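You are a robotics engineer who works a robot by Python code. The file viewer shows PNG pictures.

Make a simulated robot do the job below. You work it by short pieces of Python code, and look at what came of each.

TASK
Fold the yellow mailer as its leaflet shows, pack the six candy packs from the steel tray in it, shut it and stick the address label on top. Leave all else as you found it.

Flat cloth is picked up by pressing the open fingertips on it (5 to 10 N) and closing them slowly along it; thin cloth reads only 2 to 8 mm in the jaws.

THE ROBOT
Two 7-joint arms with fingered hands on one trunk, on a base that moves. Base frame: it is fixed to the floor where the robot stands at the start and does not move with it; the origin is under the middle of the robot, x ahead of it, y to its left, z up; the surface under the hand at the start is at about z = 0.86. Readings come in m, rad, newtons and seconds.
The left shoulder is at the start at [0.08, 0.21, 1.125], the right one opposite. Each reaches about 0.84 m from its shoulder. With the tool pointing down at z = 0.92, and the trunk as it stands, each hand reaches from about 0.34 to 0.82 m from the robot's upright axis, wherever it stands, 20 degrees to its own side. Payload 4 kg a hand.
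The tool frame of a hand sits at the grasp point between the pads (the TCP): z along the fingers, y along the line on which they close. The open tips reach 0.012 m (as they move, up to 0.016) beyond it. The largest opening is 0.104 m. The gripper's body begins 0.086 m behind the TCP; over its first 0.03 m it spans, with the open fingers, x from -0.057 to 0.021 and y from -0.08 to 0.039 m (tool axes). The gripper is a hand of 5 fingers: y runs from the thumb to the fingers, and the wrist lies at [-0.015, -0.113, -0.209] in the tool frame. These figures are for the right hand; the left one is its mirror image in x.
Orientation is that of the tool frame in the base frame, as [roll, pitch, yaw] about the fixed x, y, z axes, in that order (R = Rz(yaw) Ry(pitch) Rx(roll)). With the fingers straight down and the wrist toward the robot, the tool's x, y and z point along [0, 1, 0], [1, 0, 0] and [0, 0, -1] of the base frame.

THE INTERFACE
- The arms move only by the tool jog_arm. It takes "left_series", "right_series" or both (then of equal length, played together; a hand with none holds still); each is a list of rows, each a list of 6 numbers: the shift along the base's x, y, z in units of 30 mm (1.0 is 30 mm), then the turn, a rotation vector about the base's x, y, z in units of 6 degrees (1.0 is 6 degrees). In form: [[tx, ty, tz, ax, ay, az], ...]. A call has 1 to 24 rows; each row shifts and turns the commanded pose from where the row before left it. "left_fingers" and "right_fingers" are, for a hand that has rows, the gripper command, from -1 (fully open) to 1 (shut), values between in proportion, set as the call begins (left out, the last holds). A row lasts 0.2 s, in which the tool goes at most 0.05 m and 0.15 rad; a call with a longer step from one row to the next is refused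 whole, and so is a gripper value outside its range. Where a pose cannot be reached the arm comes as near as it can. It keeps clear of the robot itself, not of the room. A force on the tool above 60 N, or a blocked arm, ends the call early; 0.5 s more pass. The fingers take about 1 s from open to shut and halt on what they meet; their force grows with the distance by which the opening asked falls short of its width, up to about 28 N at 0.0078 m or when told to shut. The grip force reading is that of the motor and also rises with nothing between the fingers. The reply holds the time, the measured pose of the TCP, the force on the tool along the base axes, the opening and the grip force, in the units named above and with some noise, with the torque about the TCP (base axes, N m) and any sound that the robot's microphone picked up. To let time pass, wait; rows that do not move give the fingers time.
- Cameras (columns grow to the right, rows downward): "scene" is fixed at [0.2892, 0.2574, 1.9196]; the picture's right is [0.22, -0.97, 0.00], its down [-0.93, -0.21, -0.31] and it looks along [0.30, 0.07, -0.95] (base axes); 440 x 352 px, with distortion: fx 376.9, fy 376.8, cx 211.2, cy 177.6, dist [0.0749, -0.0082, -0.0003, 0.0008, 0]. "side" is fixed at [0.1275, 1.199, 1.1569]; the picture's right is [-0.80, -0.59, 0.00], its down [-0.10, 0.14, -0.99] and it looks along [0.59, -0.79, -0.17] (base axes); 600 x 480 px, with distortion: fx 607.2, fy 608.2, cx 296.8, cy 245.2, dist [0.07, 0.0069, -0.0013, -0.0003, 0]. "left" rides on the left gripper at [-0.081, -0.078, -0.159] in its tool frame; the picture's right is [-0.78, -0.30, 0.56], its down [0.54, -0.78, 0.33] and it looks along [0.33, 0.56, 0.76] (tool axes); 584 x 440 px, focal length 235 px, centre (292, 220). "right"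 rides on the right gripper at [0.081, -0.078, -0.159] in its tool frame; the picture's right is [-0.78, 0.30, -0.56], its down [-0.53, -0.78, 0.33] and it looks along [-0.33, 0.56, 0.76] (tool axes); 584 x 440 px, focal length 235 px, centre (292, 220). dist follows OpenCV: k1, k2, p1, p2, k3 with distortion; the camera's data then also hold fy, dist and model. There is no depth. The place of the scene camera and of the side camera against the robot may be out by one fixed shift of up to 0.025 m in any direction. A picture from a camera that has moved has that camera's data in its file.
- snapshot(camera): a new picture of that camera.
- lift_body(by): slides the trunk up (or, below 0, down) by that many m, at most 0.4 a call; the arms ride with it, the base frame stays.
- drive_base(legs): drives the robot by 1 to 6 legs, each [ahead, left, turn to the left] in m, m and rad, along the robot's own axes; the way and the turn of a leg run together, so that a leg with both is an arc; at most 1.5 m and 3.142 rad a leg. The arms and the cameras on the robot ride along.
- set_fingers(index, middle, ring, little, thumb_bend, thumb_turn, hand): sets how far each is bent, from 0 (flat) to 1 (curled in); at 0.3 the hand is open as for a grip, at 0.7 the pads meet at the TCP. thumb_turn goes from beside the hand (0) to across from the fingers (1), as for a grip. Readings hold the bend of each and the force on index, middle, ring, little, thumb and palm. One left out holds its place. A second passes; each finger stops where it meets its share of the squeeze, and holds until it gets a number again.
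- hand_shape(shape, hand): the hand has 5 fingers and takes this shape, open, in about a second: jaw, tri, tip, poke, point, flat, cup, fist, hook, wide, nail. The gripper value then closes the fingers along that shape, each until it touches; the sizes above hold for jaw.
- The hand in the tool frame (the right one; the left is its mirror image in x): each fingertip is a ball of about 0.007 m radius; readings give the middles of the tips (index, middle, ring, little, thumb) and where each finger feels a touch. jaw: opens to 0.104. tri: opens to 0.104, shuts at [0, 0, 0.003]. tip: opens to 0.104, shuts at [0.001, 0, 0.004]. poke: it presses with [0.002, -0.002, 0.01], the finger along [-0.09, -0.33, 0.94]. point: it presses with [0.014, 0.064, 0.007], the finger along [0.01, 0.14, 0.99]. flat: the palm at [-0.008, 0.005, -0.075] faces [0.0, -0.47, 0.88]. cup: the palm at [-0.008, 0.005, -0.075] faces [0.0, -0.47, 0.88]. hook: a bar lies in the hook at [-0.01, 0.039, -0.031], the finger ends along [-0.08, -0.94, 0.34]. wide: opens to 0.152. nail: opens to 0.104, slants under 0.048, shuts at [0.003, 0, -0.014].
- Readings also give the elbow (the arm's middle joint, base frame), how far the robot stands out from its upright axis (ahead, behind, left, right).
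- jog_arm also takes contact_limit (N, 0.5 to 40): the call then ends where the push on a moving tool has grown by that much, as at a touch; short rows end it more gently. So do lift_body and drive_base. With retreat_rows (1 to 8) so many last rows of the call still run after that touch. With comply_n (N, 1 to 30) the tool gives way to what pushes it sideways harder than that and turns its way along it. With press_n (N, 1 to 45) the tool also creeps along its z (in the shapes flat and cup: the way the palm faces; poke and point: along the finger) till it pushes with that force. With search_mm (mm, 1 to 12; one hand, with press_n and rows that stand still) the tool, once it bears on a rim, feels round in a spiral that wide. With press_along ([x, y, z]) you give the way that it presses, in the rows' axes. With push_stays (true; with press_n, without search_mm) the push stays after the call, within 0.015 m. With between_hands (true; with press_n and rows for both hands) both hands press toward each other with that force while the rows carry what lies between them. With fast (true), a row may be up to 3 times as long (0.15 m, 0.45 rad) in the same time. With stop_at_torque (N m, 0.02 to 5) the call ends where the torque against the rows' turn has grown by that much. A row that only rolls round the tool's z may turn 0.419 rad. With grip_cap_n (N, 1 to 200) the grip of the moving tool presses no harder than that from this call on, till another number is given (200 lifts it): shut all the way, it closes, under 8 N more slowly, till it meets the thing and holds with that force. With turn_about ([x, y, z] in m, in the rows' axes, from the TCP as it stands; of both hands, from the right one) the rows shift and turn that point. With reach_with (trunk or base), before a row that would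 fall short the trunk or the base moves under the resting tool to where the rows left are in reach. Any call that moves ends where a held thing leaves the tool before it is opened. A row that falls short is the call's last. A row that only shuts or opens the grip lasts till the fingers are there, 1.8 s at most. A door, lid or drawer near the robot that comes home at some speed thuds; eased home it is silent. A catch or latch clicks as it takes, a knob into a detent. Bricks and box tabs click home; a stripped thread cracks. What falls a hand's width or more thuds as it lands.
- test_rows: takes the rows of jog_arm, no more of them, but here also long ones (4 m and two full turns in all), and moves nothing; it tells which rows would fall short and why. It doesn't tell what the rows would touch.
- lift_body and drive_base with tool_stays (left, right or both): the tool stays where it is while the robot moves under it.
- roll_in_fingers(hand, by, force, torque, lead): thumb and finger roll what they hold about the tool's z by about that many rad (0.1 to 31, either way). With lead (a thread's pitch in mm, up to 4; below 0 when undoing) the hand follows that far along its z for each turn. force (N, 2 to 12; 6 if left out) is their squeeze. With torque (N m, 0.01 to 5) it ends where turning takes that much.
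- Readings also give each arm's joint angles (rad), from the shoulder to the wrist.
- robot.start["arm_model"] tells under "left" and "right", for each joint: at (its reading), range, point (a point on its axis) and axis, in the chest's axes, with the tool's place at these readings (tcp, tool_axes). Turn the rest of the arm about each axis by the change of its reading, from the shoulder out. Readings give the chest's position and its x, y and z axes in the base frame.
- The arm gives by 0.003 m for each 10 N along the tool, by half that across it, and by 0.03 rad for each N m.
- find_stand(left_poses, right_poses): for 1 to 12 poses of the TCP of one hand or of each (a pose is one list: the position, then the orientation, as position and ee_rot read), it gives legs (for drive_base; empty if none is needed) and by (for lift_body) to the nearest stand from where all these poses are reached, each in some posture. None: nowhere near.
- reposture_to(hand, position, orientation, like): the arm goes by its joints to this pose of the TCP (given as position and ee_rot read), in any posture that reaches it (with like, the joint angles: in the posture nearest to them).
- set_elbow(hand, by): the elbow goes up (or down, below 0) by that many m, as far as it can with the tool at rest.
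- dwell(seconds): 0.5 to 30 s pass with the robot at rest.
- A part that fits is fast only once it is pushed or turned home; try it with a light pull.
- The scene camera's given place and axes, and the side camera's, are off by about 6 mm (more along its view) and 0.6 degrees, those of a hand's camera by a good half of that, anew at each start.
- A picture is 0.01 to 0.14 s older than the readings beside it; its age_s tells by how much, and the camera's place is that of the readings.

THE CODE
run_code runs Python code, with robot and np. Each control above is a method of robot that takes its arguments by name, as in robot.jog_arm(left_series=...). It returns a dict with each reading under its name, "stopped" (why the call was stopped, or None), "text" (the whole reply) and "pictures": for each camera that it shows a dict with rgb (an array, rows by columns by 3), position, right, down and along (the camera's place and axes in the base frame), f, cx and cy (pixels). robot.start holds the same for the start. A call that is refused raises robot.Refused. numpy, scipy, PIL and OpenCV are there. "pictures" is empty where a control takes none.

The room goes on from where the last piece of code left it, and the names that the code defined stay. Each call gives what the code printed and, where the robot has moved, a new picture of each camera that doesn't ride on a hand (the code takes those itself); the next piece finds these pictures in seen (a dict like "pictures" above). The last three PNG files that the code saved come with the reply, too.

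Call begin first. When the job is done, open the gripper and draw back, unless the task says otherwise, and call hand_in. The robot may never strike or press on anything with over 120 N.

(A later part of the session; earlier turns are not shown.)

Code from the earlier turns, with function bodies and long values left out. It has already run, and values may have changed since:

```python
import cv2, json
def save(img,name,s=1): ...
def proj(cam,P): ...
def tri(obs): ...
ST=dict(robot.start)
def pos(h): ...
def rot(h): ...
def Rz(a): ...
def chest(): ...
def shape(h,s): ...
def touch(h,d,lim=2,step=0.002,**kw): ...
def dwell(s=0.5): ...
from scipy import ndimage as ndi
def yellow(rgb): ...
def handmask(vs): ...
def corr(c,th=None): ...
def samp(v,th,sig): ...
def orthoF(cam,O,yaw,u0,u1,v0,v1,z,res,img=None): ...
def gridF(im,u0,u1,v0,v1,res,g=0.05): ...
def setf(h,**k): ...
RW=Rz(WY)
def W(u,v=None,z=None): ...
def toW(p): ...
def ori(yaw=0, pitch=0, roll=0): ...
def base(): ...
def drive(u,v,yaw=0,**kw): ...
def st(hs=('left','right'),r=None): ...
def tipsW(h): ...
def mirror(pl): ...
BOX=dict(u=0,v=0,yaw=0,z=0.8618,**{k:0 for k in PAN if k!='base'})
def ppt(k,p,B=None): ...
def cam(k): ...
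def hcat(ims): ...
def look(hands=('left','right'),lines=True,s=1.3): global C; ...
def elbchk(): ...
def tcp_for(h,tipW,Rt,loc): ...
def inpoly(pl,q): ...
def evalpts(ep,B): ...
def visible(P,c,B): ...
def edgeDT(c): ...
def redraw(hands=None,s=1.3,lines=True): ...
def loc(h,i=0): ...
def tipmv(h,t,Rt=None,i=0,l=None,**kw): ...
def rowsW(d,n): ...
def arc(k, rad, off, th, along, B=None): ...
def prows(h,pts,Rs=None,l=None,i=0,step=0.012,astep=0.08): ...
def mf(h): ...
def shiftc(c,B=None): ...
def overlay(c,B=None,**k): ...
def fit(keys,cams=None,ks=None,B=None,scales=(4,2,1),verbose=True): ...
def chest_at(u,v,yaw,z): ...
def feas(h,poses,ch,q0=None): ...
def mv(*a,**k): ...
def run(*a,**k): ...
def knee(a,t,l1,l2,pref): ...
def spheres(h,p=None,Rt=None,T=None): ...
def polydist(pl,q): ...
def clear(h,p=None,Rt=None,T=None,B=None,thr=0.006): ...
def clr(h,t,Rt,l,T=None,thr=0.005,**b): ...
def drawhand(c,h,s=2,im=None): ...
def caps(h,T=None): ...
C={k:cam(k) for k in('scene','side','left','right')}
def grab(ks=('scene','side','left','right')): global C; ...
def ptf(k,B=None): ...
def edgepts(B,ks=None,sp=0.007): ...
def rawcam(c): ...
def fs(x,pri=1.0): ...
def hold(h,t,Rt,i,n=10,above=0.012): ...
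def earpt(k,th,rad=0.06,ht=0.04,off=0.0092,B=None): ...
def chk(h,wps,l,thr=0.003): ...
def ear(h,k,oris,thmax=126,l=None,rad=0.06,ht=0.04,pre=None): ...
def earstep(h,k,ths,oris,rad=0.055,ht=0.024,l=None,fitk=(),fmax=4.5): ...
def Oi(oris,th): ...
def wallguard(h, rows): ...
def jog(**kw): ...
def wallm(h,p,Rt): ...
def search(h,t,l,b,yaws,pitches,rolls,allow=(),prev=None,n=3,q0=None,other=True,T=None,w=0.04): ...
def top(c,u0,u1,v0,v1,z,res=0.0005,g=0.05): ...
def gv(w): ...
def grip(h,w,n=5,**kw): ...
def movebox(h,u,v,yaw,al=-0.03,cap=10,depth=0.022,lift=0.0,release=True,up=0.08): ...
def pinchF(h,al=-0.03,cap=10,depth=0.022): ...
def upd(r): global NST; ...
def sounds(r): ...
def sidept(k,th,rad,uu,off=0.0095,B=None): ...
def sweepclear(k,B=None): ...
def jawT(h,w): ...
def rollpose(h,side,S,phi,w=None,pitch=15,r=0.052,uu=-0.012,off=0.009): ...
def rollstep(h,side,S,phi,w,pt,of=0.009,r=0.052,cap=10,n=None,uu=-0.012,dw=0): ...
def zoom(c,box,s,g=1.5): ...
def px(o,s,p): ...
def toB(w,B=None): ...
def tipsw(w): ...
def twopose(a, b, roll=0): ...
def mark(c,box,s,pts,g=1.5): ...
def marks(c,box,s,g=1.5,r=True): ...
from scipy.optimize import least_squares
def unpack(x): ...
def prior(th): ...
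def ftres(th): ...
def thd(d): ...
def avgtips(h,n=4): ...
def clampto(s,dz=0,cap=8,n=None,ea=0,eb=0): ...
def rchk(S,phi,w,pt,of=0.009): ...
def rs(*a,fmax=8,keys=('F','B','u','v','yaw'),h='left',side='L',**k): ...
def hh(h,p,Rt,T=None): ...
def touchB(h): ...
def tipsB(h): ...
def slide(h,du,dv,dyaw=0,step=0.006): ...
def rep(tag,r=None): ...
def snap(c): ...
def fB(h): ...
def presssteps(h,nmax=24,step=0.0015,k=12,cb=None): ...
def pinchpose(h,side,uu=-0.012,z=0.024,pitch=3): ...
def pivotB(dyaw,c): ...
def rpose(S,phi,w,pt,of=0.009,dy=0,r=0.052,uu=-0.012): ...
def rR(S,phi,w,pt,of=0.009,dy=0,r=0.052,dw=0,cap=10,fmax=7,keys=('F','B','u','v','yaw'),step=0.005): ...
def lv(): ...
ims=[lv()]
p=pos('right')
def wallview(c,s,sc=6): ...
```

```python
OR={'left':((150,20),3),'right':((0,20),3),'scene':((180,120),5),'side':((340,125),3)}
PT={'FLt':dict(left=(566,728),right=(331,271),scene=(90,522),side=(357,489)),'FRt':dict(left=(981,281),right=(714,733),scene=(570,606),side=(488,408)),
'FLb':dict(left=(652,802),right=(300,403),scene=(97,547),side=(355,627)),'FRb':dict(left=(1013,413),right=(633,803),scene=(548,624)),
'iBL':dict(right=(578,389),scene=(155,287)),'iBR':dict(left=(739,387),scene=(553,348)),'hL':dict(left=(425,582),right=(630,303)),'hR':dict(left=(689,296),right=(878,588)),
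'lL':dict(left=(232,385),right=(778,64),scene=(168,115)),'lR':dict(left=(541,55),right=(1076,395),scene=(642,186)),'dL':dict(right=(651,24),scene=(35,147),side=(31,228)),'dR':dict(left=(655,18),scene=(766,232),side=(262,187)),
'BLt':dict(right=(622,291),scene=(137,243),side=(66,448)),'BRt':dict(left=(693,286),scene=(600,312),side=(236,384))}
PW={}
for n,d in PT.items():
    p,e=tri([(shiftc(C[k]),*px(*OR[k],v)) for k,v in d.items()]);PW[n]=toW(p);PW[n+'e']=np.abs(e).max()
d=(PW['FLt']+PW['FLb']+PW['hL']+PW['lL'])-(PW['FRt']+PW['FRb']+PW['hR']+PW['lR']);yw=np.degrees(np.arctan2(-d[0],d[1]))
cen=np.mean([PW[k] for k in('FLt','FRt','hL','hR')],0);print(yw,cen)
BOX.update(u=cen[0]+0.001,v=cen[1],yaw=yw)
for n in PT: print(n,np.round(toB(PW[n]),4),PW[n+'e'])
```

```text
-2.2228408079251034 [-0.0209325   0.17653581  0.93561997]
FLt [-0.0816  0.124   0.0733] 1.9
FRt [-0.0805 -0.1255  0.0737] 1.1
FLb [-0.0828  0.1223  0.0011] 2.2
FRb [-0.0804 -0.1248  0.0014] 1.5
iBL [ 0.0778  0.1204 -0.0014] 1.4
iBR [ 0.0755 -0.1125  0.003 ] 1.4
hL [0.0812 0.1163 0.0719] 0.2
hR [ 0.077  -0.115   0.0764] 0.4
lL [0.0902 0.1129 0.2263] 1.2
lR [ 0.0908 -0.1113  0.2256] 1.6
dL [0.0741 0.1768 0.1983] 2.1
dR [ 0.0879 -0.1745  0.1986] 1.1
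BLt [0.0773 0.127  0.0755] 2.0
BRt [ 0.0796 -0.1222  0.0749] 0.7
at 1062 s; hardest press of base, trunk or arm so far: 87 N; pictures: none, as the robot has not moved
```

```python
edgepts_flat=edgepts
def edgepts(B,ks=None,sp=0.007):
    out=[(k,np.r_[p,0.]) for k,p in edgepts_flat(B,[k for k in (ks or ['lid','tuck','dL','dR']) if k in('lid','tuck','dL','dR')] or ['lid'],sp)]
    if ks is None or 'base' in ks:
        a,b,h=0.0812,0.1248,0.0745
        E=[((-a,-b,-0.0015),(-a,b,-0.0015)),((-a,-0.12,0.072),(-a,-0.015,0.072)),((-a,0.015,0.072),(-a,0.12,0.072)),((-0.0775,-0.11,0.072),(-0.0775,-0.015,0.072)),((-0.0775,0.015,0.072),(-0.0775,0.11,0.072)),((0.077,-0.11,0.002),(0.077,0.11,0.002))]
        for s in(1,-1): E+=[((-a,s*b,-0.0015),(a,s*b,-0.0015)),((-0.076,s*b,h),(0.076,s*b,h)),((-0.076,s*0.1135,h),(0.076,s*0.1135,h)),((-a,s*b,0),(-a,s*b,0.072)),((a,s*b,0),(a,s*b,0.072)),((-0.075,s*0.113,0.002),(0.075,s*0.113,0.002))]
        for p,q in E:
            p,q=np.array(p),np.array(q);n=max(2,int(np.linalg.norm(q-p)/sp))
            out+=[('base',p+(q-p)*t) for t in (np.arange(n)+0.5)/n]
    return out
BOX.update(F=90,B=90,lid=-4,eFL=90,eBL=90,eFR=90,eBR=90,SL=90,SR=90,TL=90,TR=90,IL=90,IR=90)
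fit(['u','v','yaw','lid','dL','dR','tuck'],scales=(3,2,1))
shape('right','poke');Rt=ori(0,15);mv('right',W(-0.07,0.05,1.0),Rt,quiet=True);dwell(0.5);l=loc('right',0);print(np.round(l,4))
t=ppt('base',[-0.01,-0.117,0.0755+0.007]);print(clr('right',t,Rt,l,thr=0.012))
tipmv('right',t+[0,0,0.02],Rt);tipmv('right',t+[0,0,0.005],Rt,step=0.005)
r=touch('right',[0,0,-0.012],lim=1.5,step=0.001);dwell(0.5);print(fB('right'),tipsB('right')[0],touchB('right')[0])
presssteps('right',nmax=13)
run('right',rowsW([0,0,0.016],8));run('right',rowsW([-0.03,0,0.05],5))
grab();fit(['u','v','yaw','lid','dL','dR','tuck']);redraw()
```

```text
{'u': -0.0205, 'v': 0.1765, 'yaw': -1.8, 'lid': -1.0, 'dL': 9.5, 'dR': -2.0, 'tuck': -10.0} med px 0.57
[ 0.0019 -0.0002  0.0029]
[(-3, 'TR', 'indexD'), (0, 'IR', 'indexD'), (2, 'SR', 'indexD')]
[-0.2 -0.  -0. ] [-0.0097, -0.1162, 0.0819] [-0.0037, -0.1142, 0.0821]
0 [0.3 0.6 3. ] [-0.0094, -0.1169, 0.081] [-0.0062, -0.1179, 0.0745]
1 [-1.2  0.1  7.1] [-0.0095, -0.1169, 0.0815] [-0.006, -0.118, 0.0752]
2 [-1.9  0.3  8.5] [-0.0103, -0.1168, 0.0801] [-0.005, -0.1173, 0.0733]
3 [-2.   0.9  9.8] [-0.0106, -0.1167, 0.0803] [-0.0055, -0.1174, 0.074]
4 [-2.4 -0.1 11. ] [-0.0101, -0.1166, 0.0798] [-0.0051, -0.1173, 0.0743]
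5 [-2.8  0.6 14.2] [-0.0101, -0.1172, 0.0799] [-0.0057, -0.1168, 0.0742]
{'u': -0.0208, 'v': 0.1757, 'yaw': -1.6, 'lid': -2.2, 'dL': 10.3, 'dR': -0.7, 'tuck': -5.0} med px 0.57
at 1081 s; hardest press of base, trunk or arm so far: 87 N; pictures: scene, side, a.png, b.png
```

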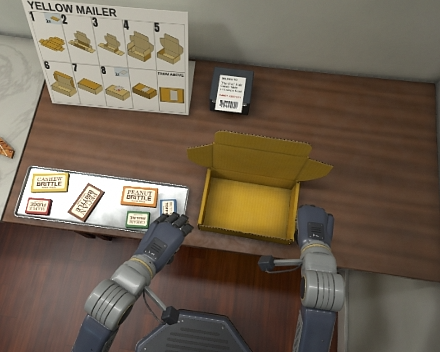

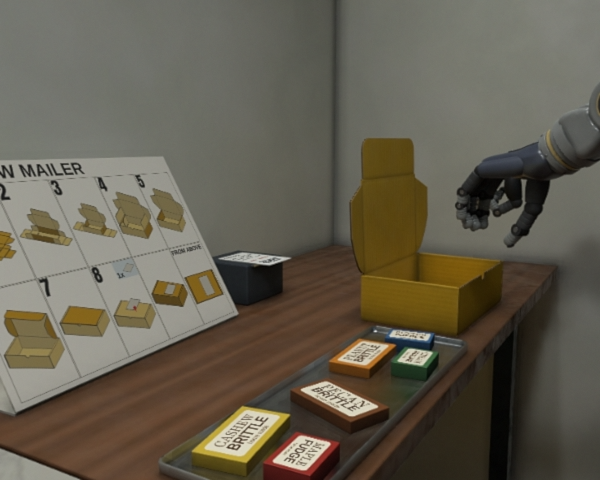

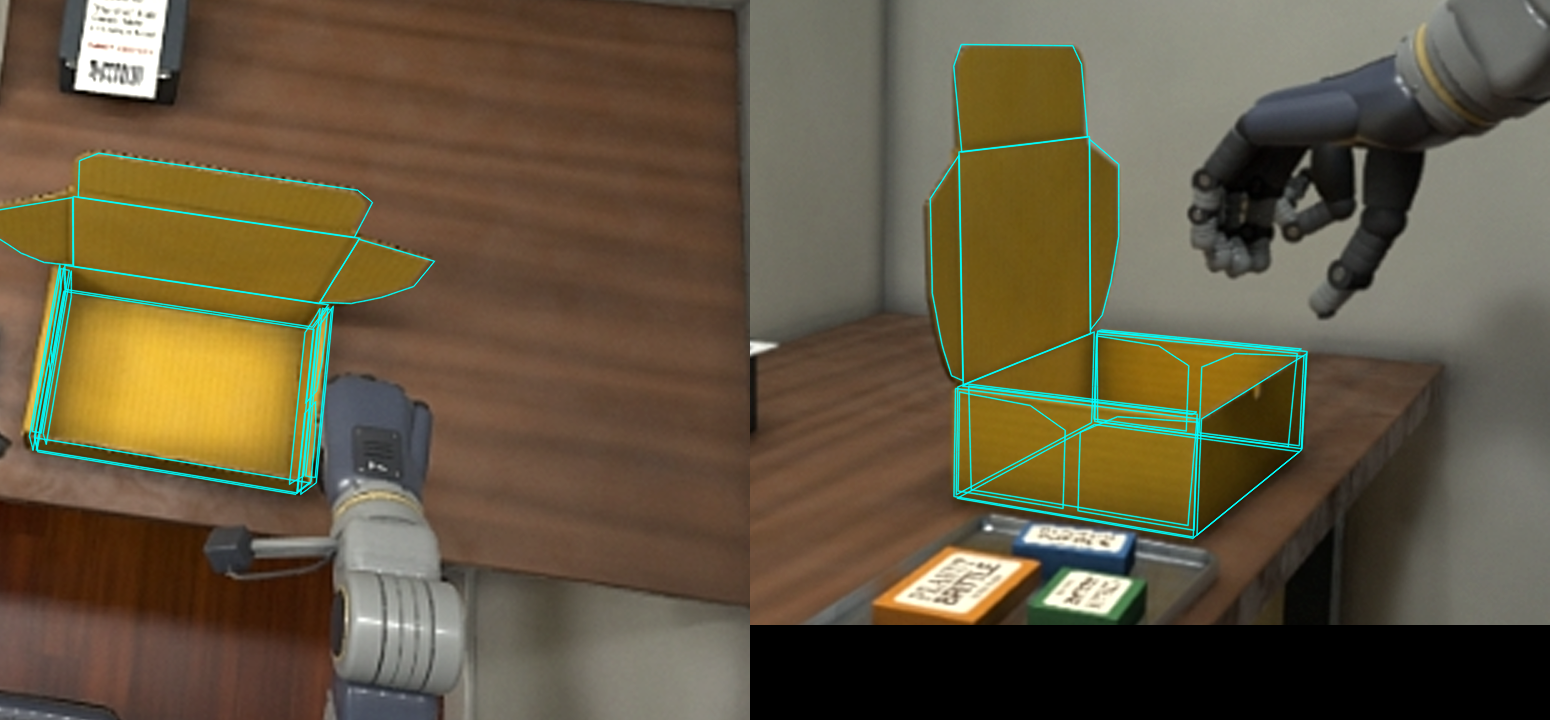

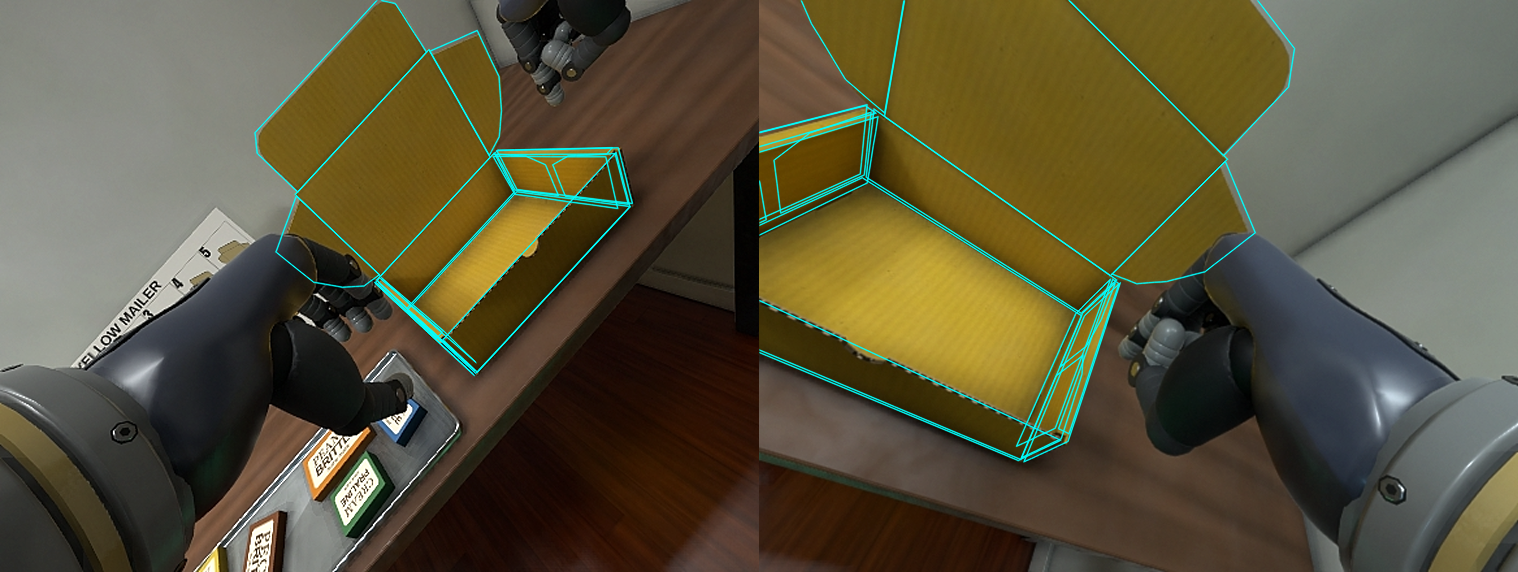

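```python
shape('left','jaw');grip('left',0.104,3)
TV=[]
for t,o in [((-0.10,0.46,1.0),(0,0)),((-0.10,0.66,1.0),(0,0)),((-0.09,0.82,1.0),(10,0))]:
    f=feas('left',[(t,ori(*o),(0,0,0))],chest())[0];print(f)
    if f[0]<1: mv('left',W(t),ori(*o),quiet=True);TV.append(cam('left'))
TV+=[shiftc(cam('scene')),shiftc(cam('side'))]
save(hcat([zoom(c,(60,60,584,440),1.5,1.1) for c in TV[:2]]),'a.png');save(zoom(TV[2],(60,60,584,440),1.5,1.1),'b.png')
save(top(TV[-2],-0.16,0.05,0.33,0.85,0.88),'c.png')
```

```text
(np.float64(0.0), [0.6, 0.4, -0.7, 2.0, 0.2, -1.7, 0.3], [-0.41, 0.56, 1.0])
(np.float64(0.0), [0.9, 0.5, -0.5, 1.8, 0.5, -1.6, -0.3], [-0.43, 0.6, 1.01])
(np.float64(0.0), [1.0, 0.8, -0.3, 1.3, 0.6, -1.5, -0.4], [-0.41, 0.66, 1.05])
at 1089 s; hardest press of base, trunk or arm so far: 87 N; pictures: scene, side, a.png, b.png, c.png
```

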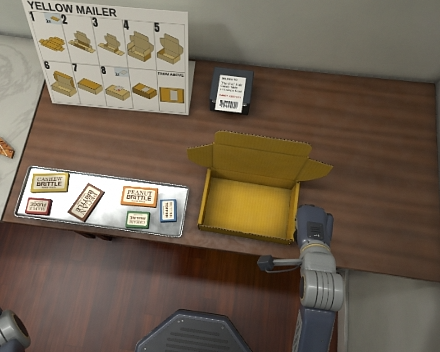

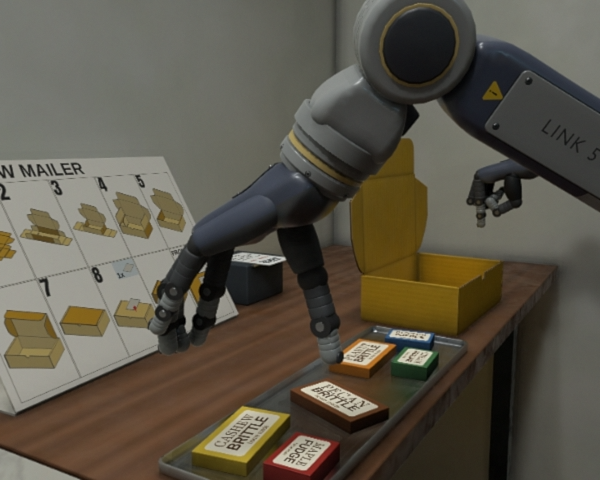

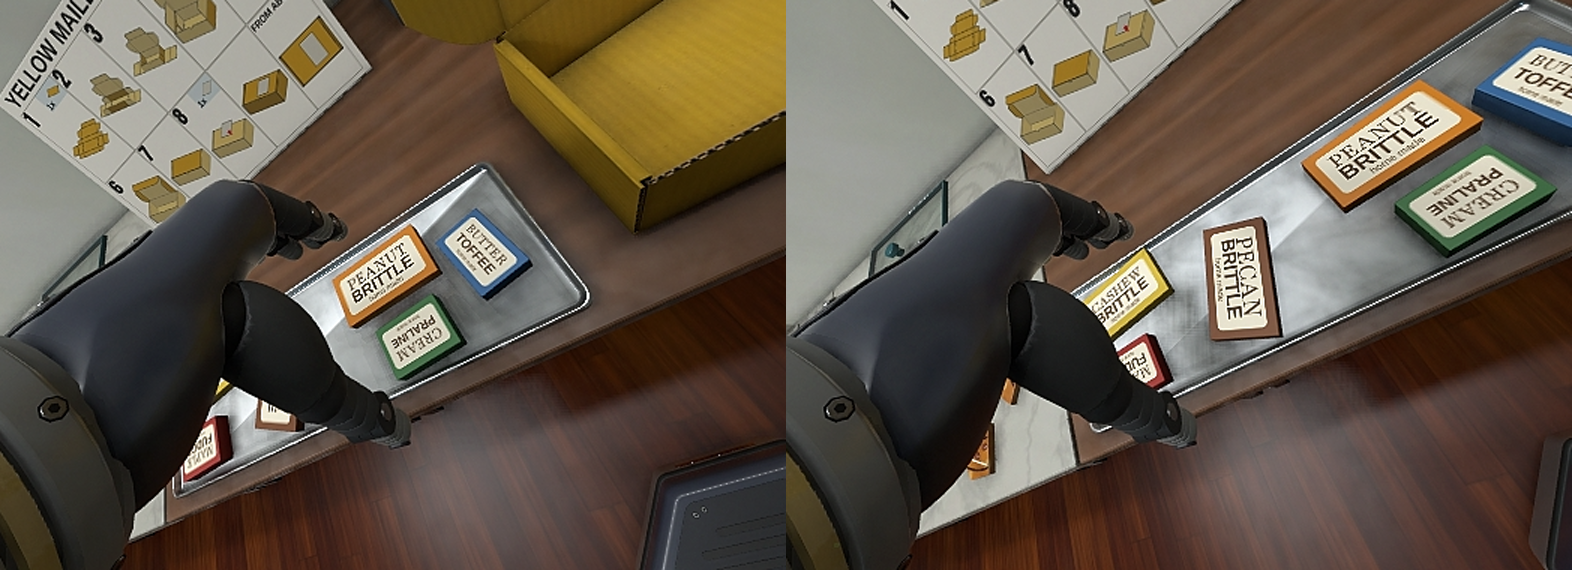

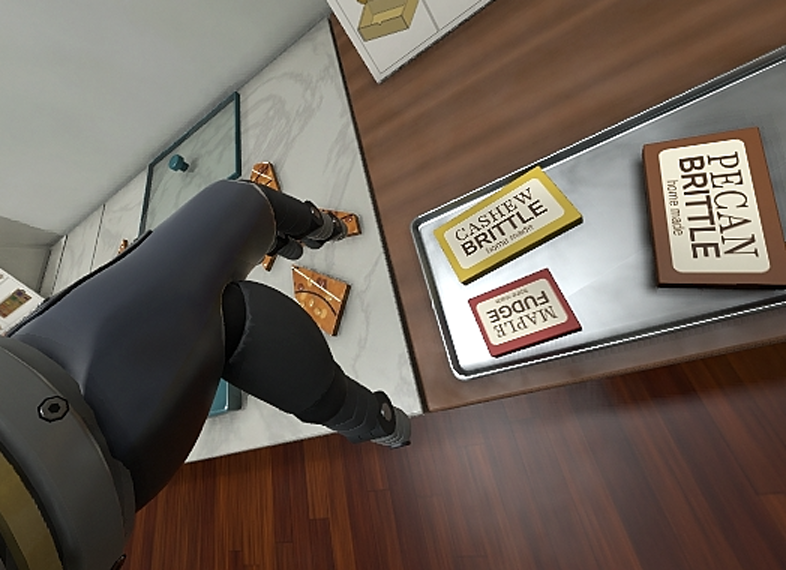

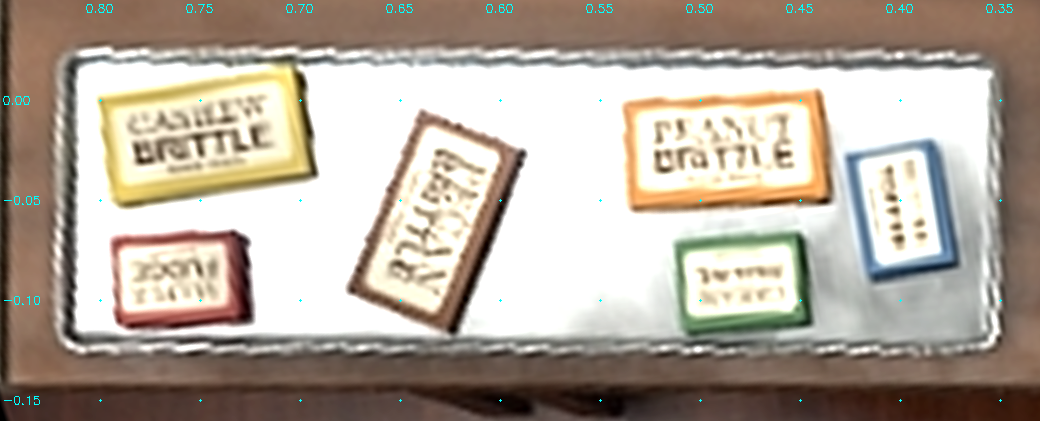

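```python
PK={'toffee':[-0.055,0.397,9,0.063,0.044,0.880],'praline':[-0.091,0.478,93,0.063,0.044,0.880],'fudge':[-0.089,0.759,92,0.063,0.044,0.880],
'peanut':[-0.026,0.486,93,0.098,0.054,0.878],'pecan':[-0.061,0.632,-22,0.098,0.054,0.878],'cashew':[-0.018,0.747,99,0.098,0.054,0.878]}
def cub(x,z0=0.862):
    u,v,yw,L,Wd,zt=x;c=np.array([[1,1,0],[1,-1,0],[-1,-1,0],[-1,1,0]])*[L/2,Wd/2,0]@Rz(yw).T+[u,v,0]
    return c+[0,0,zt],c+[0,0,z0]
def cubpts(x,c,z0=0.862,x0=None):
    T,Bt=cub(x,z0);T0,_=cub(x if x0 is None else x0,z0);cp=toW(c['position']);ce=T0.mean(0);ts=np.linspace(0.1,0.9,8)[:,None];o=[]
    for i in range(4):
        j=(i+1)%4;o.append(T[i]+(T[j]-T[i])*ts);m=(T0[i]+T0[j])/2;n=(m-ce)/np.linalg.norm(m-ce)
        if n@(cp-m)/np.linalg.norm(cp-m)>0.25: o.append(Bt[i]+(Bt[j]-Bt[i])*ts)
    return np.vstack(o)
def DTall(c):
    im=cv2.GaussianBlur(cv2.resize(c['rgb'],None,fx=2,fy=2,interpolation=cv2.INTER_CUBIC),(0,0),1.2)
    return ndi.distance_transform_edt(cv2.Canny(im,30,70)==0)/2
def fitcub(x,cams,z0=0.862,free=range(6)):
    x=np.array(x,float);sc=np.array([.002,.002,1,.002,.002,.002]);D=[DTall(c) for c in cams];free=list(free)
    for s in (2.5,1.2):
        x0=x.copy()
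        def X(d):
            y=x0.copy();y[free]+=d*sc[free];return y
        def f(d):
            o=[]
            for c,dt in zip(cams,D):
                uv=(proj(c,W(cubpts(X(d),c,z0,x0)))+0.5)*2-0.5;o.append(ndi.map_coordinates(dt,[uv[:,1],uv[:,0]],order=1,mode='nearest'))
            return np.concatenate(o+[d*0.2])
        o=least_squares(f,np.zeros(len(free)),jac=lambda d:np.array([(f(d+e*.25)-f(d-e*.25))/.5 for e in np.eye(len(d))]).T,loss='cauchy',f_scale=s,max_nfev=30);x=X(o.x)
    return x,float(np.median(o.fun))
def drawcub(c,box,s,xs,z0=0.862):
    im=zoom(c,box,s,1.1)
    for x in xs:
        T,Bt=cub(x,z0 if np.isscalar(z0) else 0.862)
        for P in (T,Bt): cv2.polylines(im,[((proj(c,W(P))-box[:2]+0.5)*s-0.5).astype(np.int32)],True,(255,0,255),1,cv2.LINE_AA)
    return im
use={'toffee':[0,3,4],'praline':[0,1,3,4],'peanut':[0,1,3],'pecan':[1,2,3,4],'cashew':[2,3,4],'fudge':[2,3,4]}
for k in PK:
    x,e=fitcub(PK[k],[TV[i] for i in use[k]]);PK[k]=x;print(k,np.round(x,4).tolist(),round(e,2))
save(hcat([drawcub(TV[1],(260,60,584,330),2.5,PK.values()),drawcub(TV[2],(320,120,584,330),3,PK.values())]),'a.png')
save(hcat([drawcub(TV[0],(260,160,460,330),4,PK.values()),drawcub(TV[4],(170,320,470,480),3,PK.values())]),'b.png')
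```

```text
toffee [-0.0568, 0.395, 9.9277, 0.0549, 0.0379, 0.8815] 0.26
praline [-0.0909, 0.474, 95.1193, 0.0573, 0.0391, 0.881] 0.31
fudge [-0.0881, 0.7548, 93.1089, 0.0585, 0.0389, 0.879] 0.32
peanut [-0.0266, 0.4844, 93.0779, 0.0938, 0.0551, 0.8752] 0.47
pecan [-0.0629, 0.6303, -21.7473, 0.0943, 0.0496, 0.8755] 0.5
cashew [-0.0192, 0.7443, 99.7115, 0.0944, 0.0556, 0.875] 0.26
at 1089 s; hardest press of base, trunk or arm so far: 87 N; pictures: a.png, b.png
```

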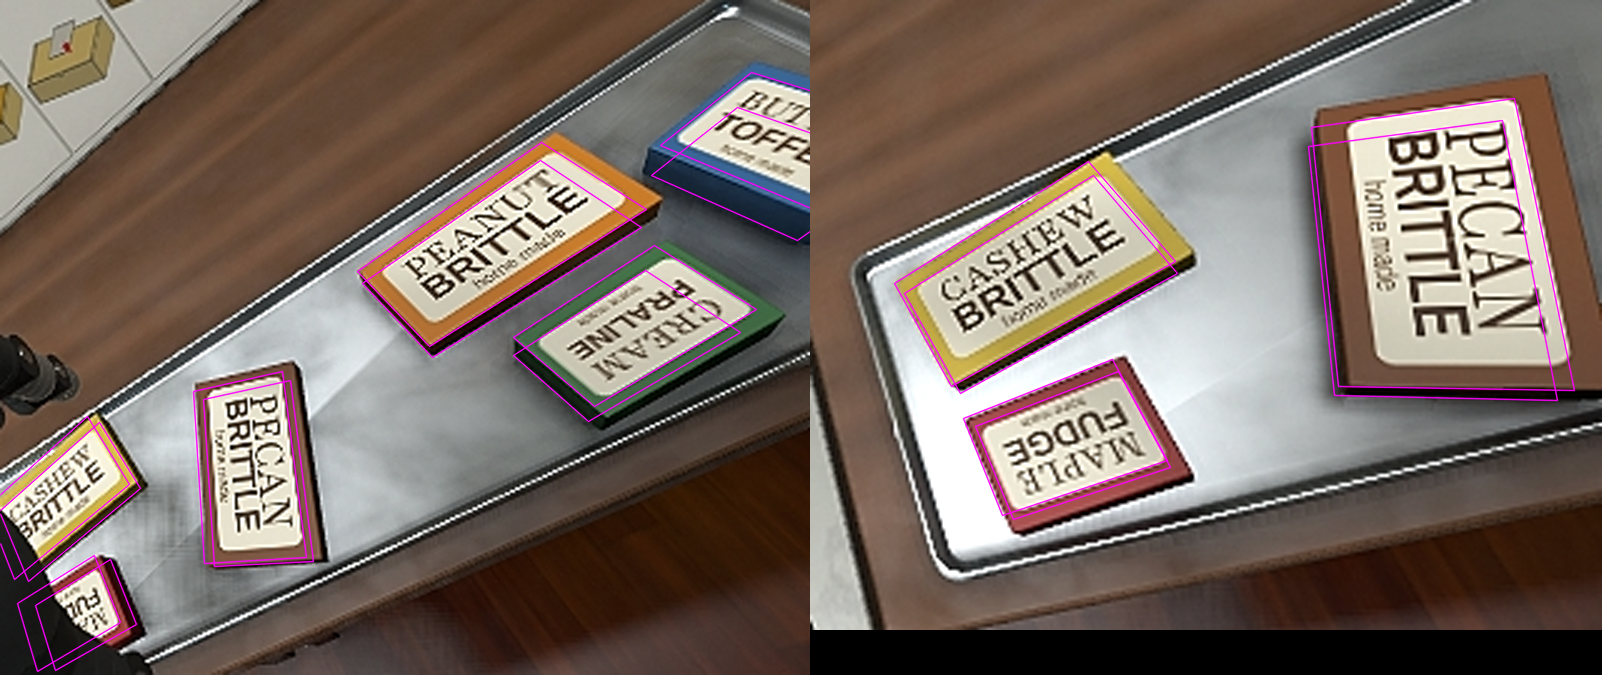

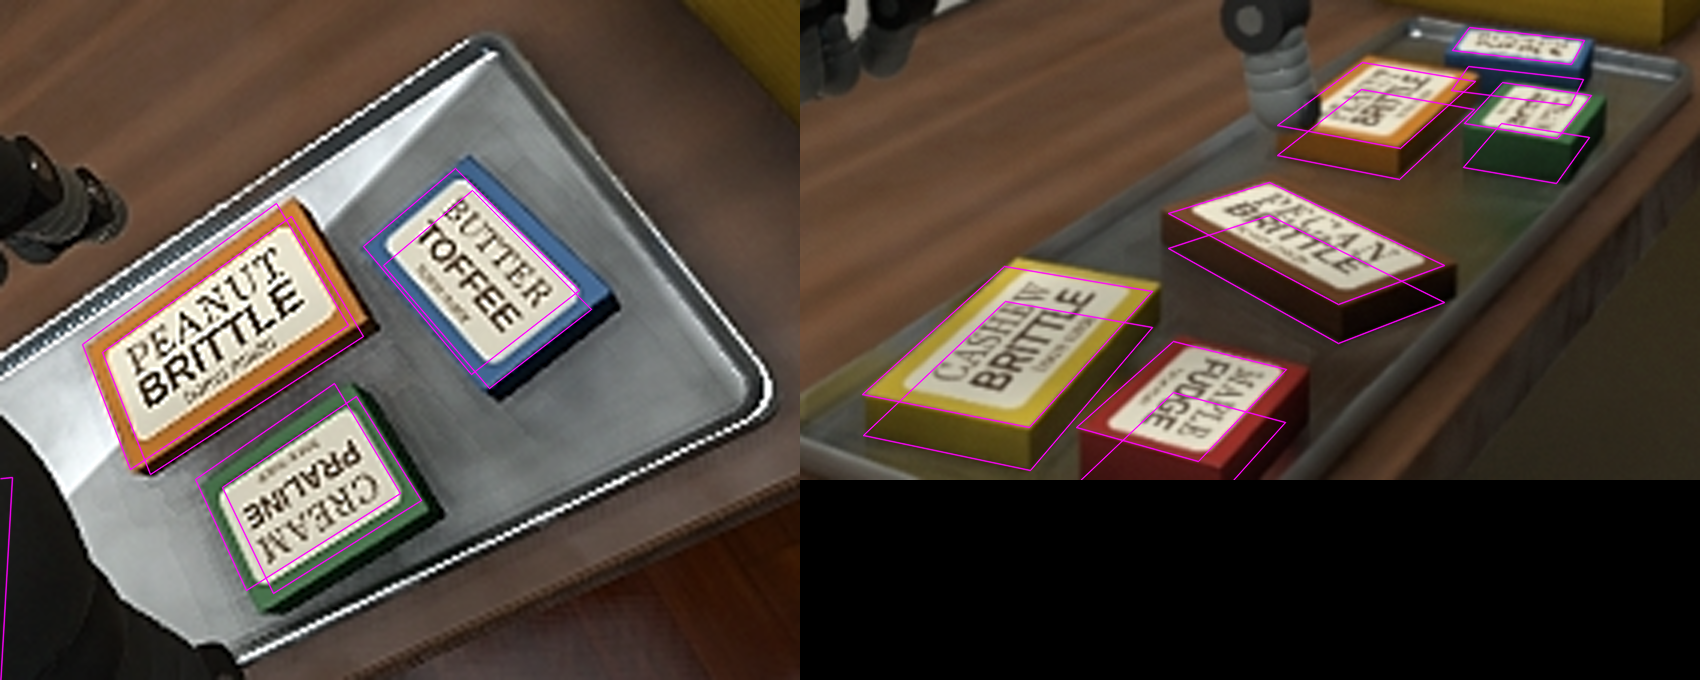

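```python
sh={'toffee':(-0.003,-0.003),'praline':(-0.003,-0.003),'fudge':(-0.003,-0.003),'peanut':(0,-0.003),'pecan':(0.001,-0.004),'cashew':(0,-0.003)}
for k in PK:
    x=PK[k].copy();x[:2]+=sh[k];x[3:]=(0.064,0.045,0.8815) if k in('toffee','praline','fudge') else (0.099,0.056,0.8765)
    x,e=fitcub(x,[TV[i] for i in use[k]],free=(0,1,2));x,e=fitcub(x,[TV[i] for i in use[k]]);PK[k]=x;print(k,np.round(x,4).tolist(),round(e,2))
save(hcat([drawcub(TV[1],(260,60,584,330),2.5,PK.values()),drawcub(TV[2],(320,120,584,330),3,PK.values())]),'a.png')
save(hcat([drawcub(TV[0],(260,160,460,330),4,PK.values()),drawcub(TV[4],(170,320,470,480),3,PK.values())]),'b.png')
# tray rim corners
for nm,ob in {'RB':[(TV[0],*px((260,160),4,(482,30))),(TV[4],*px((170,320),3,(600,17)))],'RF':[(TV[0],*px((260,160),4,(775,395))),(TV[4],*px((170,320),3,(890,65)))]}.items(): print(nm,np.round(toW(tri(ob)[0]),4))
```

```text
toffee [-0.0586, 0.3912, 10.4724, 0.0609, 0.0447, 0.8804] 0.37
praline [-0.0936, 0.4717, 94.964, 0.0613, 0.0454, 0.8803] 0.4
fudge [-0.0915, 0.7545, 94.1101, 0.0584, 0.0455, 0.8791] 0.27
peanut [-0.0266, 0.4811, 93.1255, 0.1004, 0.0549, 0.8754] 0.49
pecan [-0.0618, 0.6259, -22.241, 0.0995, 0.0554, 0.875] 0.63
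cashew [-0.0192, 0.7443, 99.6145, 0.0946, 0.0556, 0.875] 0.26
RB [0.0224 0.3496 0.8697]
RF [-0.1246  0.3473  0.8698]
at 1089 s; hardest press of base, trunk or arm so far: 87 N; pictures: a.png, b.png
```

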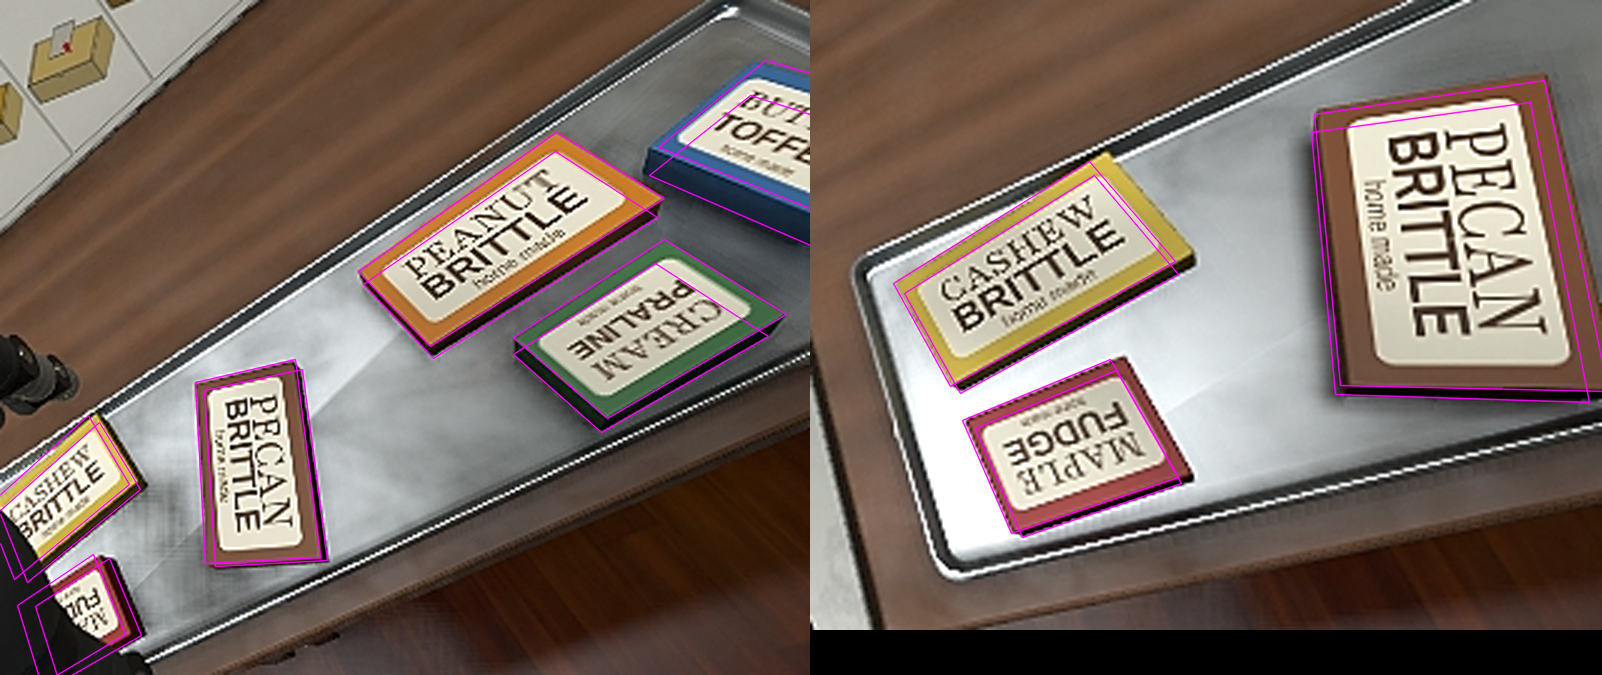

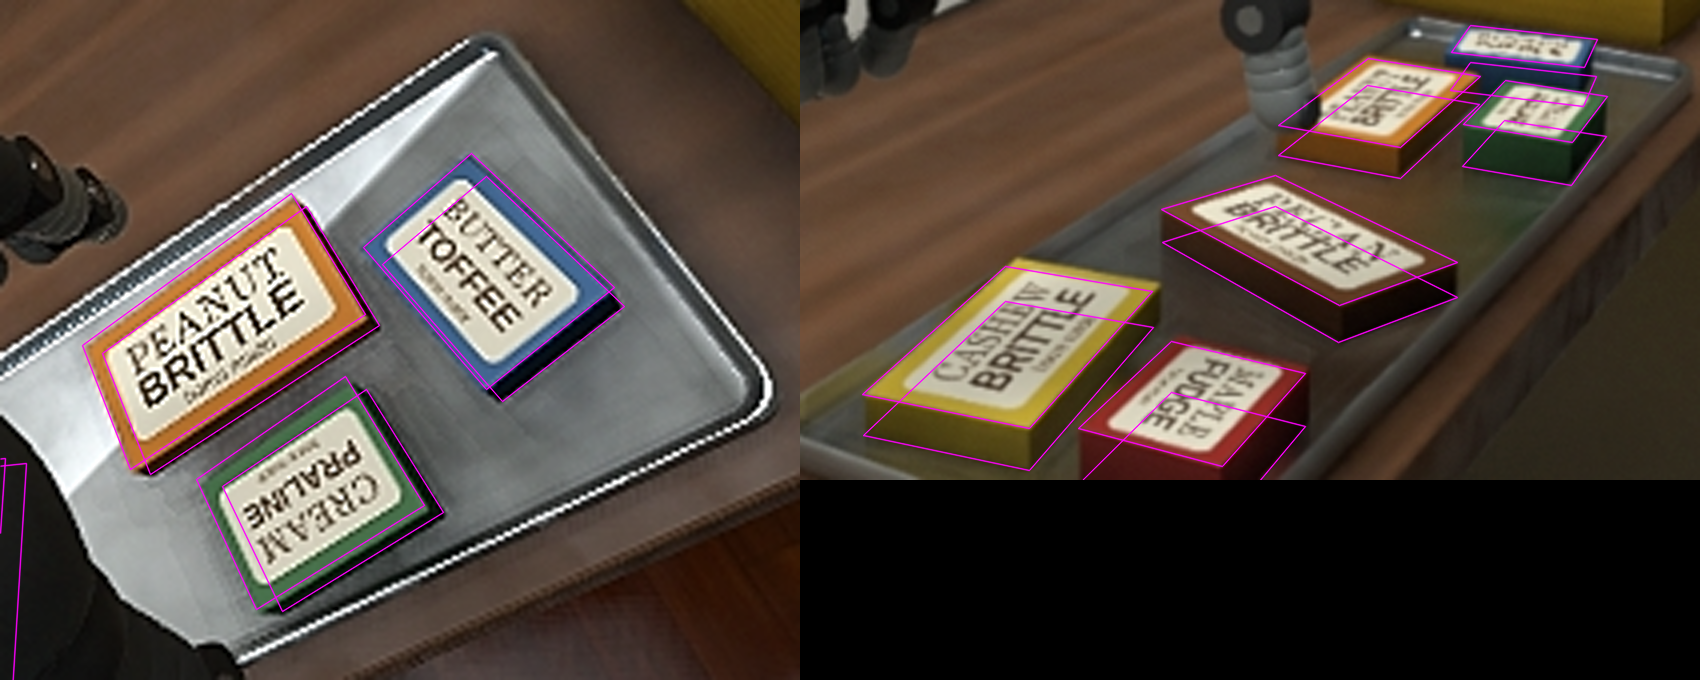

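```python
PK['cashew'][[1,3]]=(0.7415,0.1);PK['fudge'][[1,3]]=(0.753,0.062)
mv('right',W(-0.17,-0.03,1.02),ori(15,15),quiet=True)
GR={'praline':(PK['praline'][2]-180,0.062),'toffee':(PK['toffee'][2],0.062),'fudge':(PK['fudge'][2]-180,0.062),'peanut':(PK['peanut'][2]-90,0.055),'pecan':(PK['pecan'][2]+90,0.055),'cashew':(PK['cashew'][2]-90,0.055)}
LG=np.array([0.003,0,0.004])
for k,(y,w) in GR.items():
    print(k,round(y),feas('left',[((PK[k][0],PK[k][1],0.871),ori(y,0),LG)],chest()))
print(feas('left',[((PK['pecan'][0],PK['pecan'][1],0.871),ori(-112,0),LG)],chest()))
for t,w in (((0.012,-0.052,0.011),0.074),((0.012,-0.052,0.05),0.074),((0.016,0.036,0.011),0.067),((0.016,0.036,0.04),0.067)):
    tw=ppt('base',t);Rt=ori(BOX['yaw'],0);print(t,clr('left',tw,Rt,LG,jawT('left',w),0.012),feas('left',[(tw,Rt,LG)],chest()),hh('left',W(tw)-Rt@LG,Rt))
def hover(k,dz=0.03,dw=0.012,off=0):
    y,w=GR[k];Rt=ori(y,0);t=np.array([PK[k][0],PK[k][1],0.8715])+Rz(y)@[off,0,0]
    grip('left',w+dw,2)
    p=toW(pos('left'))
    tipmv('left',[t[0],t[1],max(0.95,min(p[2],0.98))],Rt,l=LG);tipmv('left',t+[0,0,dz],Rt,l=LG);return t,Rt
mv('left',W(-0.09,0.62,0.98),ori(-40,0),quiet=True)
t,Rt=hover('praline')
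grab();print(np.round(tipsW('left'),4))
save(hcat([marks(C['left'],(220,160,440,400),3,1.1),marks(C['side'],(320,290,480,420),5,1.3)]),'a.png')
```

```text
praline -85 [(np.float64(0.0), [0.7, 0.6, -0.7, 1.3, 1.0, -1.6, -1.4], [-0.39, 0.6, 1.02])]
toffee 10 [(np.float64(0.0), [0.3, 0.4, -0.8, 1.6, -0.2, -1.3, 0.7], [-0.42, 0.53, 0.99])]
fudge -86 [(np.float64(0.0), [0.8, 1.1, -0.6, 0.2, 1.0, -1.7, -2.2], [-0.32, 0.69, 1.14])]
peanut 3 [(np.float64(0.0), [0.5, 0.4, -0.7, 1.5, 0.1, -1.2, 0.3], [-0.42, 0.55, 0.99])]
pecan 68 [(np.float64(0.0), [0.5, 0.4, -0.5, 1.4, -0.4, -1.6, 1.2], [-0.4, 0.55, 1.0])]
cashew 10 [(np.float64(0.0), [0.8, 0.6, -0.4, 1.1, 0.4, -1.1, -0.3], [-0.4, 0.61, 1.02])]
[(np.float64(0.0), [0.6, 1.1, -0.7, 0.4, 1.1, -1.8, -2.3], [-0.29, 0.64, 1.12])]
(0.012, -0.052, 0.011) [(2, 'base', 'indexD'), (2, 'base', 'middleD'), (3, 'base', 'thumbD'), (6, 'base', 'ringD'), (6, 'table', 'indexD'), (6, 'table', 'middleD'), (6, 'table', 'thumbD'), (7, 'B', 'middleP'), (7, 'B', 'ringP'), (8, 'B', 'middleM'), (9, 'B', 'ringM'), (9, 'lid', 'ringP'), (10, 'table', 'ringD'), (11, 'lid', 'middleP'), (11, 'lid', 'ringM')] [(np.float64(0.0), [-0.5, 1.0, -0.8, 0.7, 0.1, -1.1, 1.1], [-0.28, 0.39, 1.09])] 0.047
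(0.012, -0.052, 0.05) [(8, 'lid', 'middleP'), (9, 'lid', 'middleM'), (9, 'lid', 'ringP'), (10, 'lid', 'ringM'), (11, 'B', 'middleM'), (11, 'B', 'ringM')] [(np.float64(0.0), [-0.5, 1.0, -0.8, 0.8, 0.1, -1.2, 1.0], [-0.28, 0.39, 1.1])] 0.044
(0.016, 0.036, 0.011) [(2, 'base', 'indexD'), (2, 'base', 'middleD'), (3, 'B', 'middleP'), (3, 'base', 'thumbD'), (4, 'B', 'ringP'), (5, 'B', 'middleM'), (5, 'B', 'ringM'), (6, 'base', 'ringD'), (6, 'lid', 'ringP'), (6, 'table', 'indexD'), (6, 'table', 'middleD'), (6, 'table', 'thumbD'), (8, 'B', 'indexP'), (8, 'lid', 'middleP'), (8, 'lid', 'ringM'), (10, 'B', 'indexM'), (10, 'lid', 'middleM'), (10, 'table', 'ringD'), (11, 'B', 'middleD'), (11, 'B', 'ringD'), (12, 'B', 'littleD'), (12, 'lid', 'indexP')] [(np.float64(0.0), [-0.2, 0.8, -0.8, 1.0, 0.0, -1.2, 0.9], [-0.3, 0.46, 1.06])] 0.125
(0.016, 0.036, 0.04) [(4, 'lid', 'middleP'), (5, 'lid', 'middleM'), (5, 'lid', 'ringP'), (6, 'lid', 'ringM'), (7, 'B', 'middleM'), (8, 'B', 'ringM'), (9, 'lid', 'indexP'), (10, 'B', 'middleP'), (10, 'lid', 'indexM'), (11, 'B', 'indexM'), (11, 'B', 'middleD'), (11, 'B', 'ringD'), (11, 'lid', 'ringD'), (12, 'B', 'littleD')] [(np.float64(0.0), [-0.2, 0.8, -0.8, 1.1, 0.0, -1.3, 0.9], [-0.3, 0.46, 1.06])] 0.125
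[[-0.0985  0.4282  0.9019]
 [-0.0821  0.4289  0.902 ]
 [-0.064   0.4287  0.9068]
 [-0.05    0.4298  0.9203]
 [-0.1001  0.5169  0.9035]]
at 1101 s; hardest press of base, trunk or arm so far: 87 N; pictures: scene, side, a.png
```

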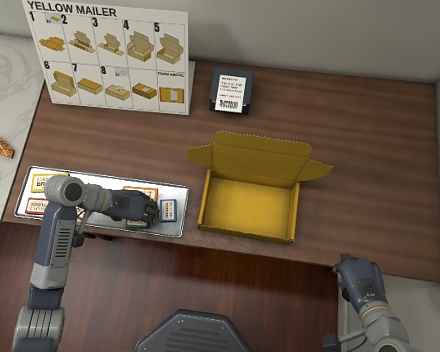

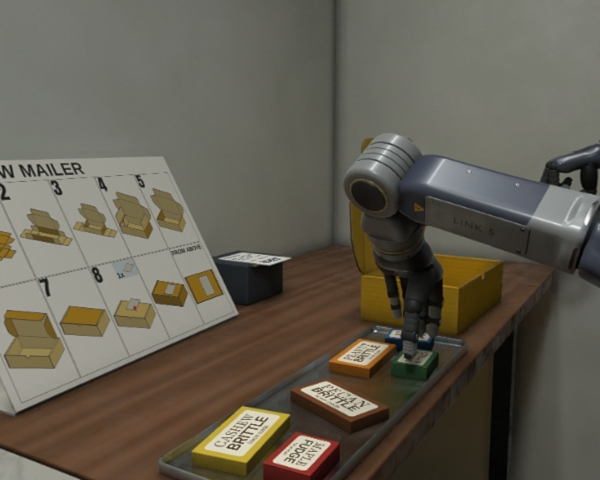

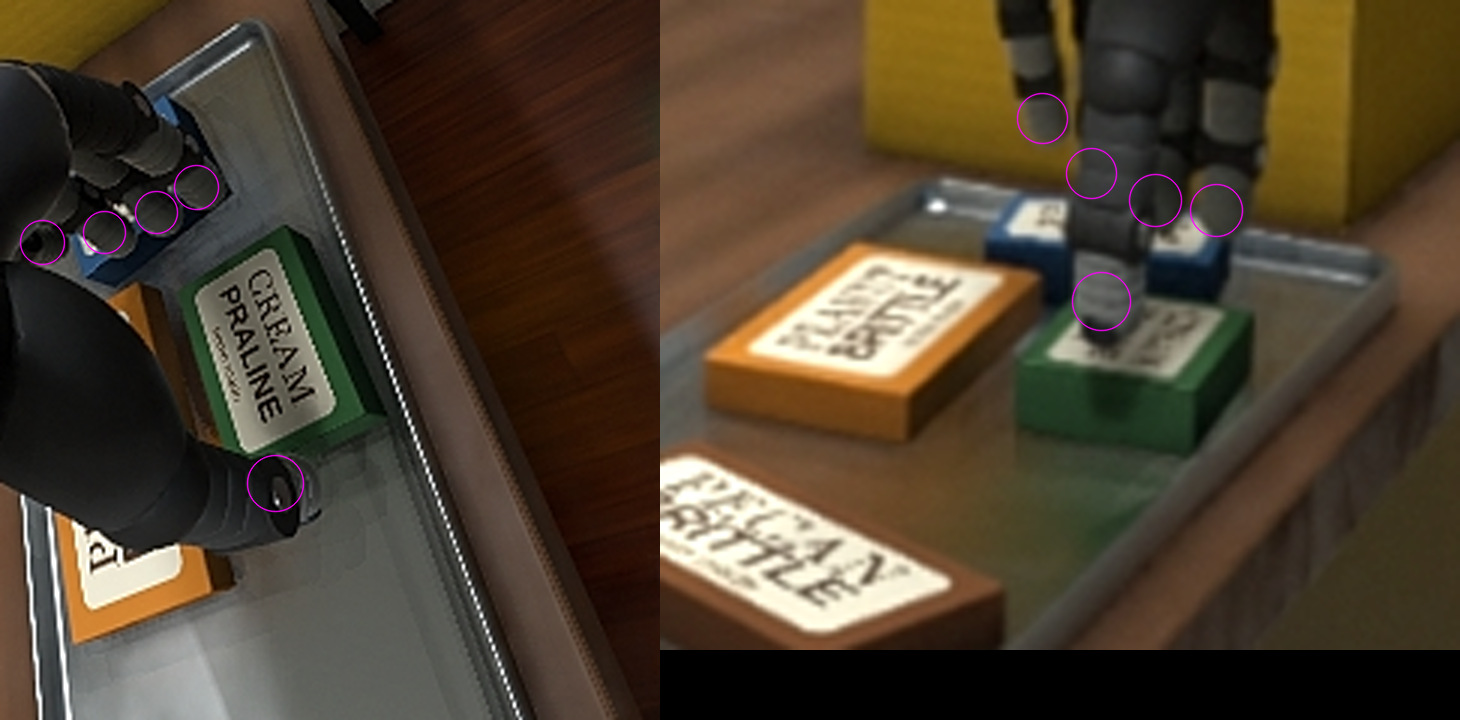

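```python
mv('right',W(-0.19,-0.08,1.02),ori(15,15),quiet=True)
def take(k,t,Rt,zc=0.8715,cap=10):
    h='left';y,w=GR[k]
    tipmv(h,[t[0],t[1],0.892],Rt,l=LG,step=0.008)
    r=touch(h,[0,0,zc-0.892],lim=2.5,step=0.002);z=toW(pos(h)+rot(h)@LG)[2]
    print(k,'z',round(z,4),'stopped',r['stopped'] is not None,ST[h+'_finger forces'])
    if z>zc+0.003: print('blocked above');return False
    r=jog(left_series=[[0]*6]*6,left_fingers=gv(w-0.009),grip_cap_n=cap);dwell(0.5);print(' grip',ST['left_gripper_width'],ST['left_finger forces'],np.round(ST['left_mean force'],1))
    run(h,rowsW([0,0,0.02],5));F=mf(h);print(' lifted',F,ST['left_gripper_width'],ST['left_finger forces'])
    if ST['left_finger forces'][4]<1.5: return False
    p=toW(pos(h));mv(h,W(p[0],p[1],0.985),rot(h),quiet=True,step=0.012);return True
def overbox(tb,dyaw=0):
    Rt=ori(BOX['yaw']+dyaw,0);tw=ppt('base',[tb[0],tb[1],0.12])
    pre=ppt('base',[-0.045,max(tb[1],0.06),0.125]);tipmv('left',pre,Rt,l=LG,step=0.018);tipmv('left',ppt('base',[tb[0]-0.006,tb[1],0.11]),Rt,l=LG,step=0.012)
    print(' over',mf('left'),ST['left_gripper_width'],ST['left_finger forces']);return Rt
if take('praline',t,Rt):
    Rb=overbox((0.008,-0.052))
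grab();fit(['u','v','yaw']);redraw(lines=False)
```

```text
praline z 0.8733 stopped True [0.1, 0.1, 0.1, 0.0, 0.1, 0.1]
 grip 0.0562 [5.6, 2.6, 1.4, 0.1, 9.4, 0.0] [ 0.2 -0.2  0. ]
 lifted [-0.04 -0.16 -0.35] 0.0564 [5.4, 3.0, 1.5, 0.1, 9.8, 0.0]
 over [ 0.45 -0.31 -0.76] 0.0558 [5.1, 2.6, 1.0, 0.0, 8.7, 0.0]
{'u': -0.0195, 'v': 0.1749, 'yaw': -1.5} med px 0.66
at 1120 s; hardest press of base, trunk or arm so far: 87 N; pictures: scene, side, a.png, b.png
```

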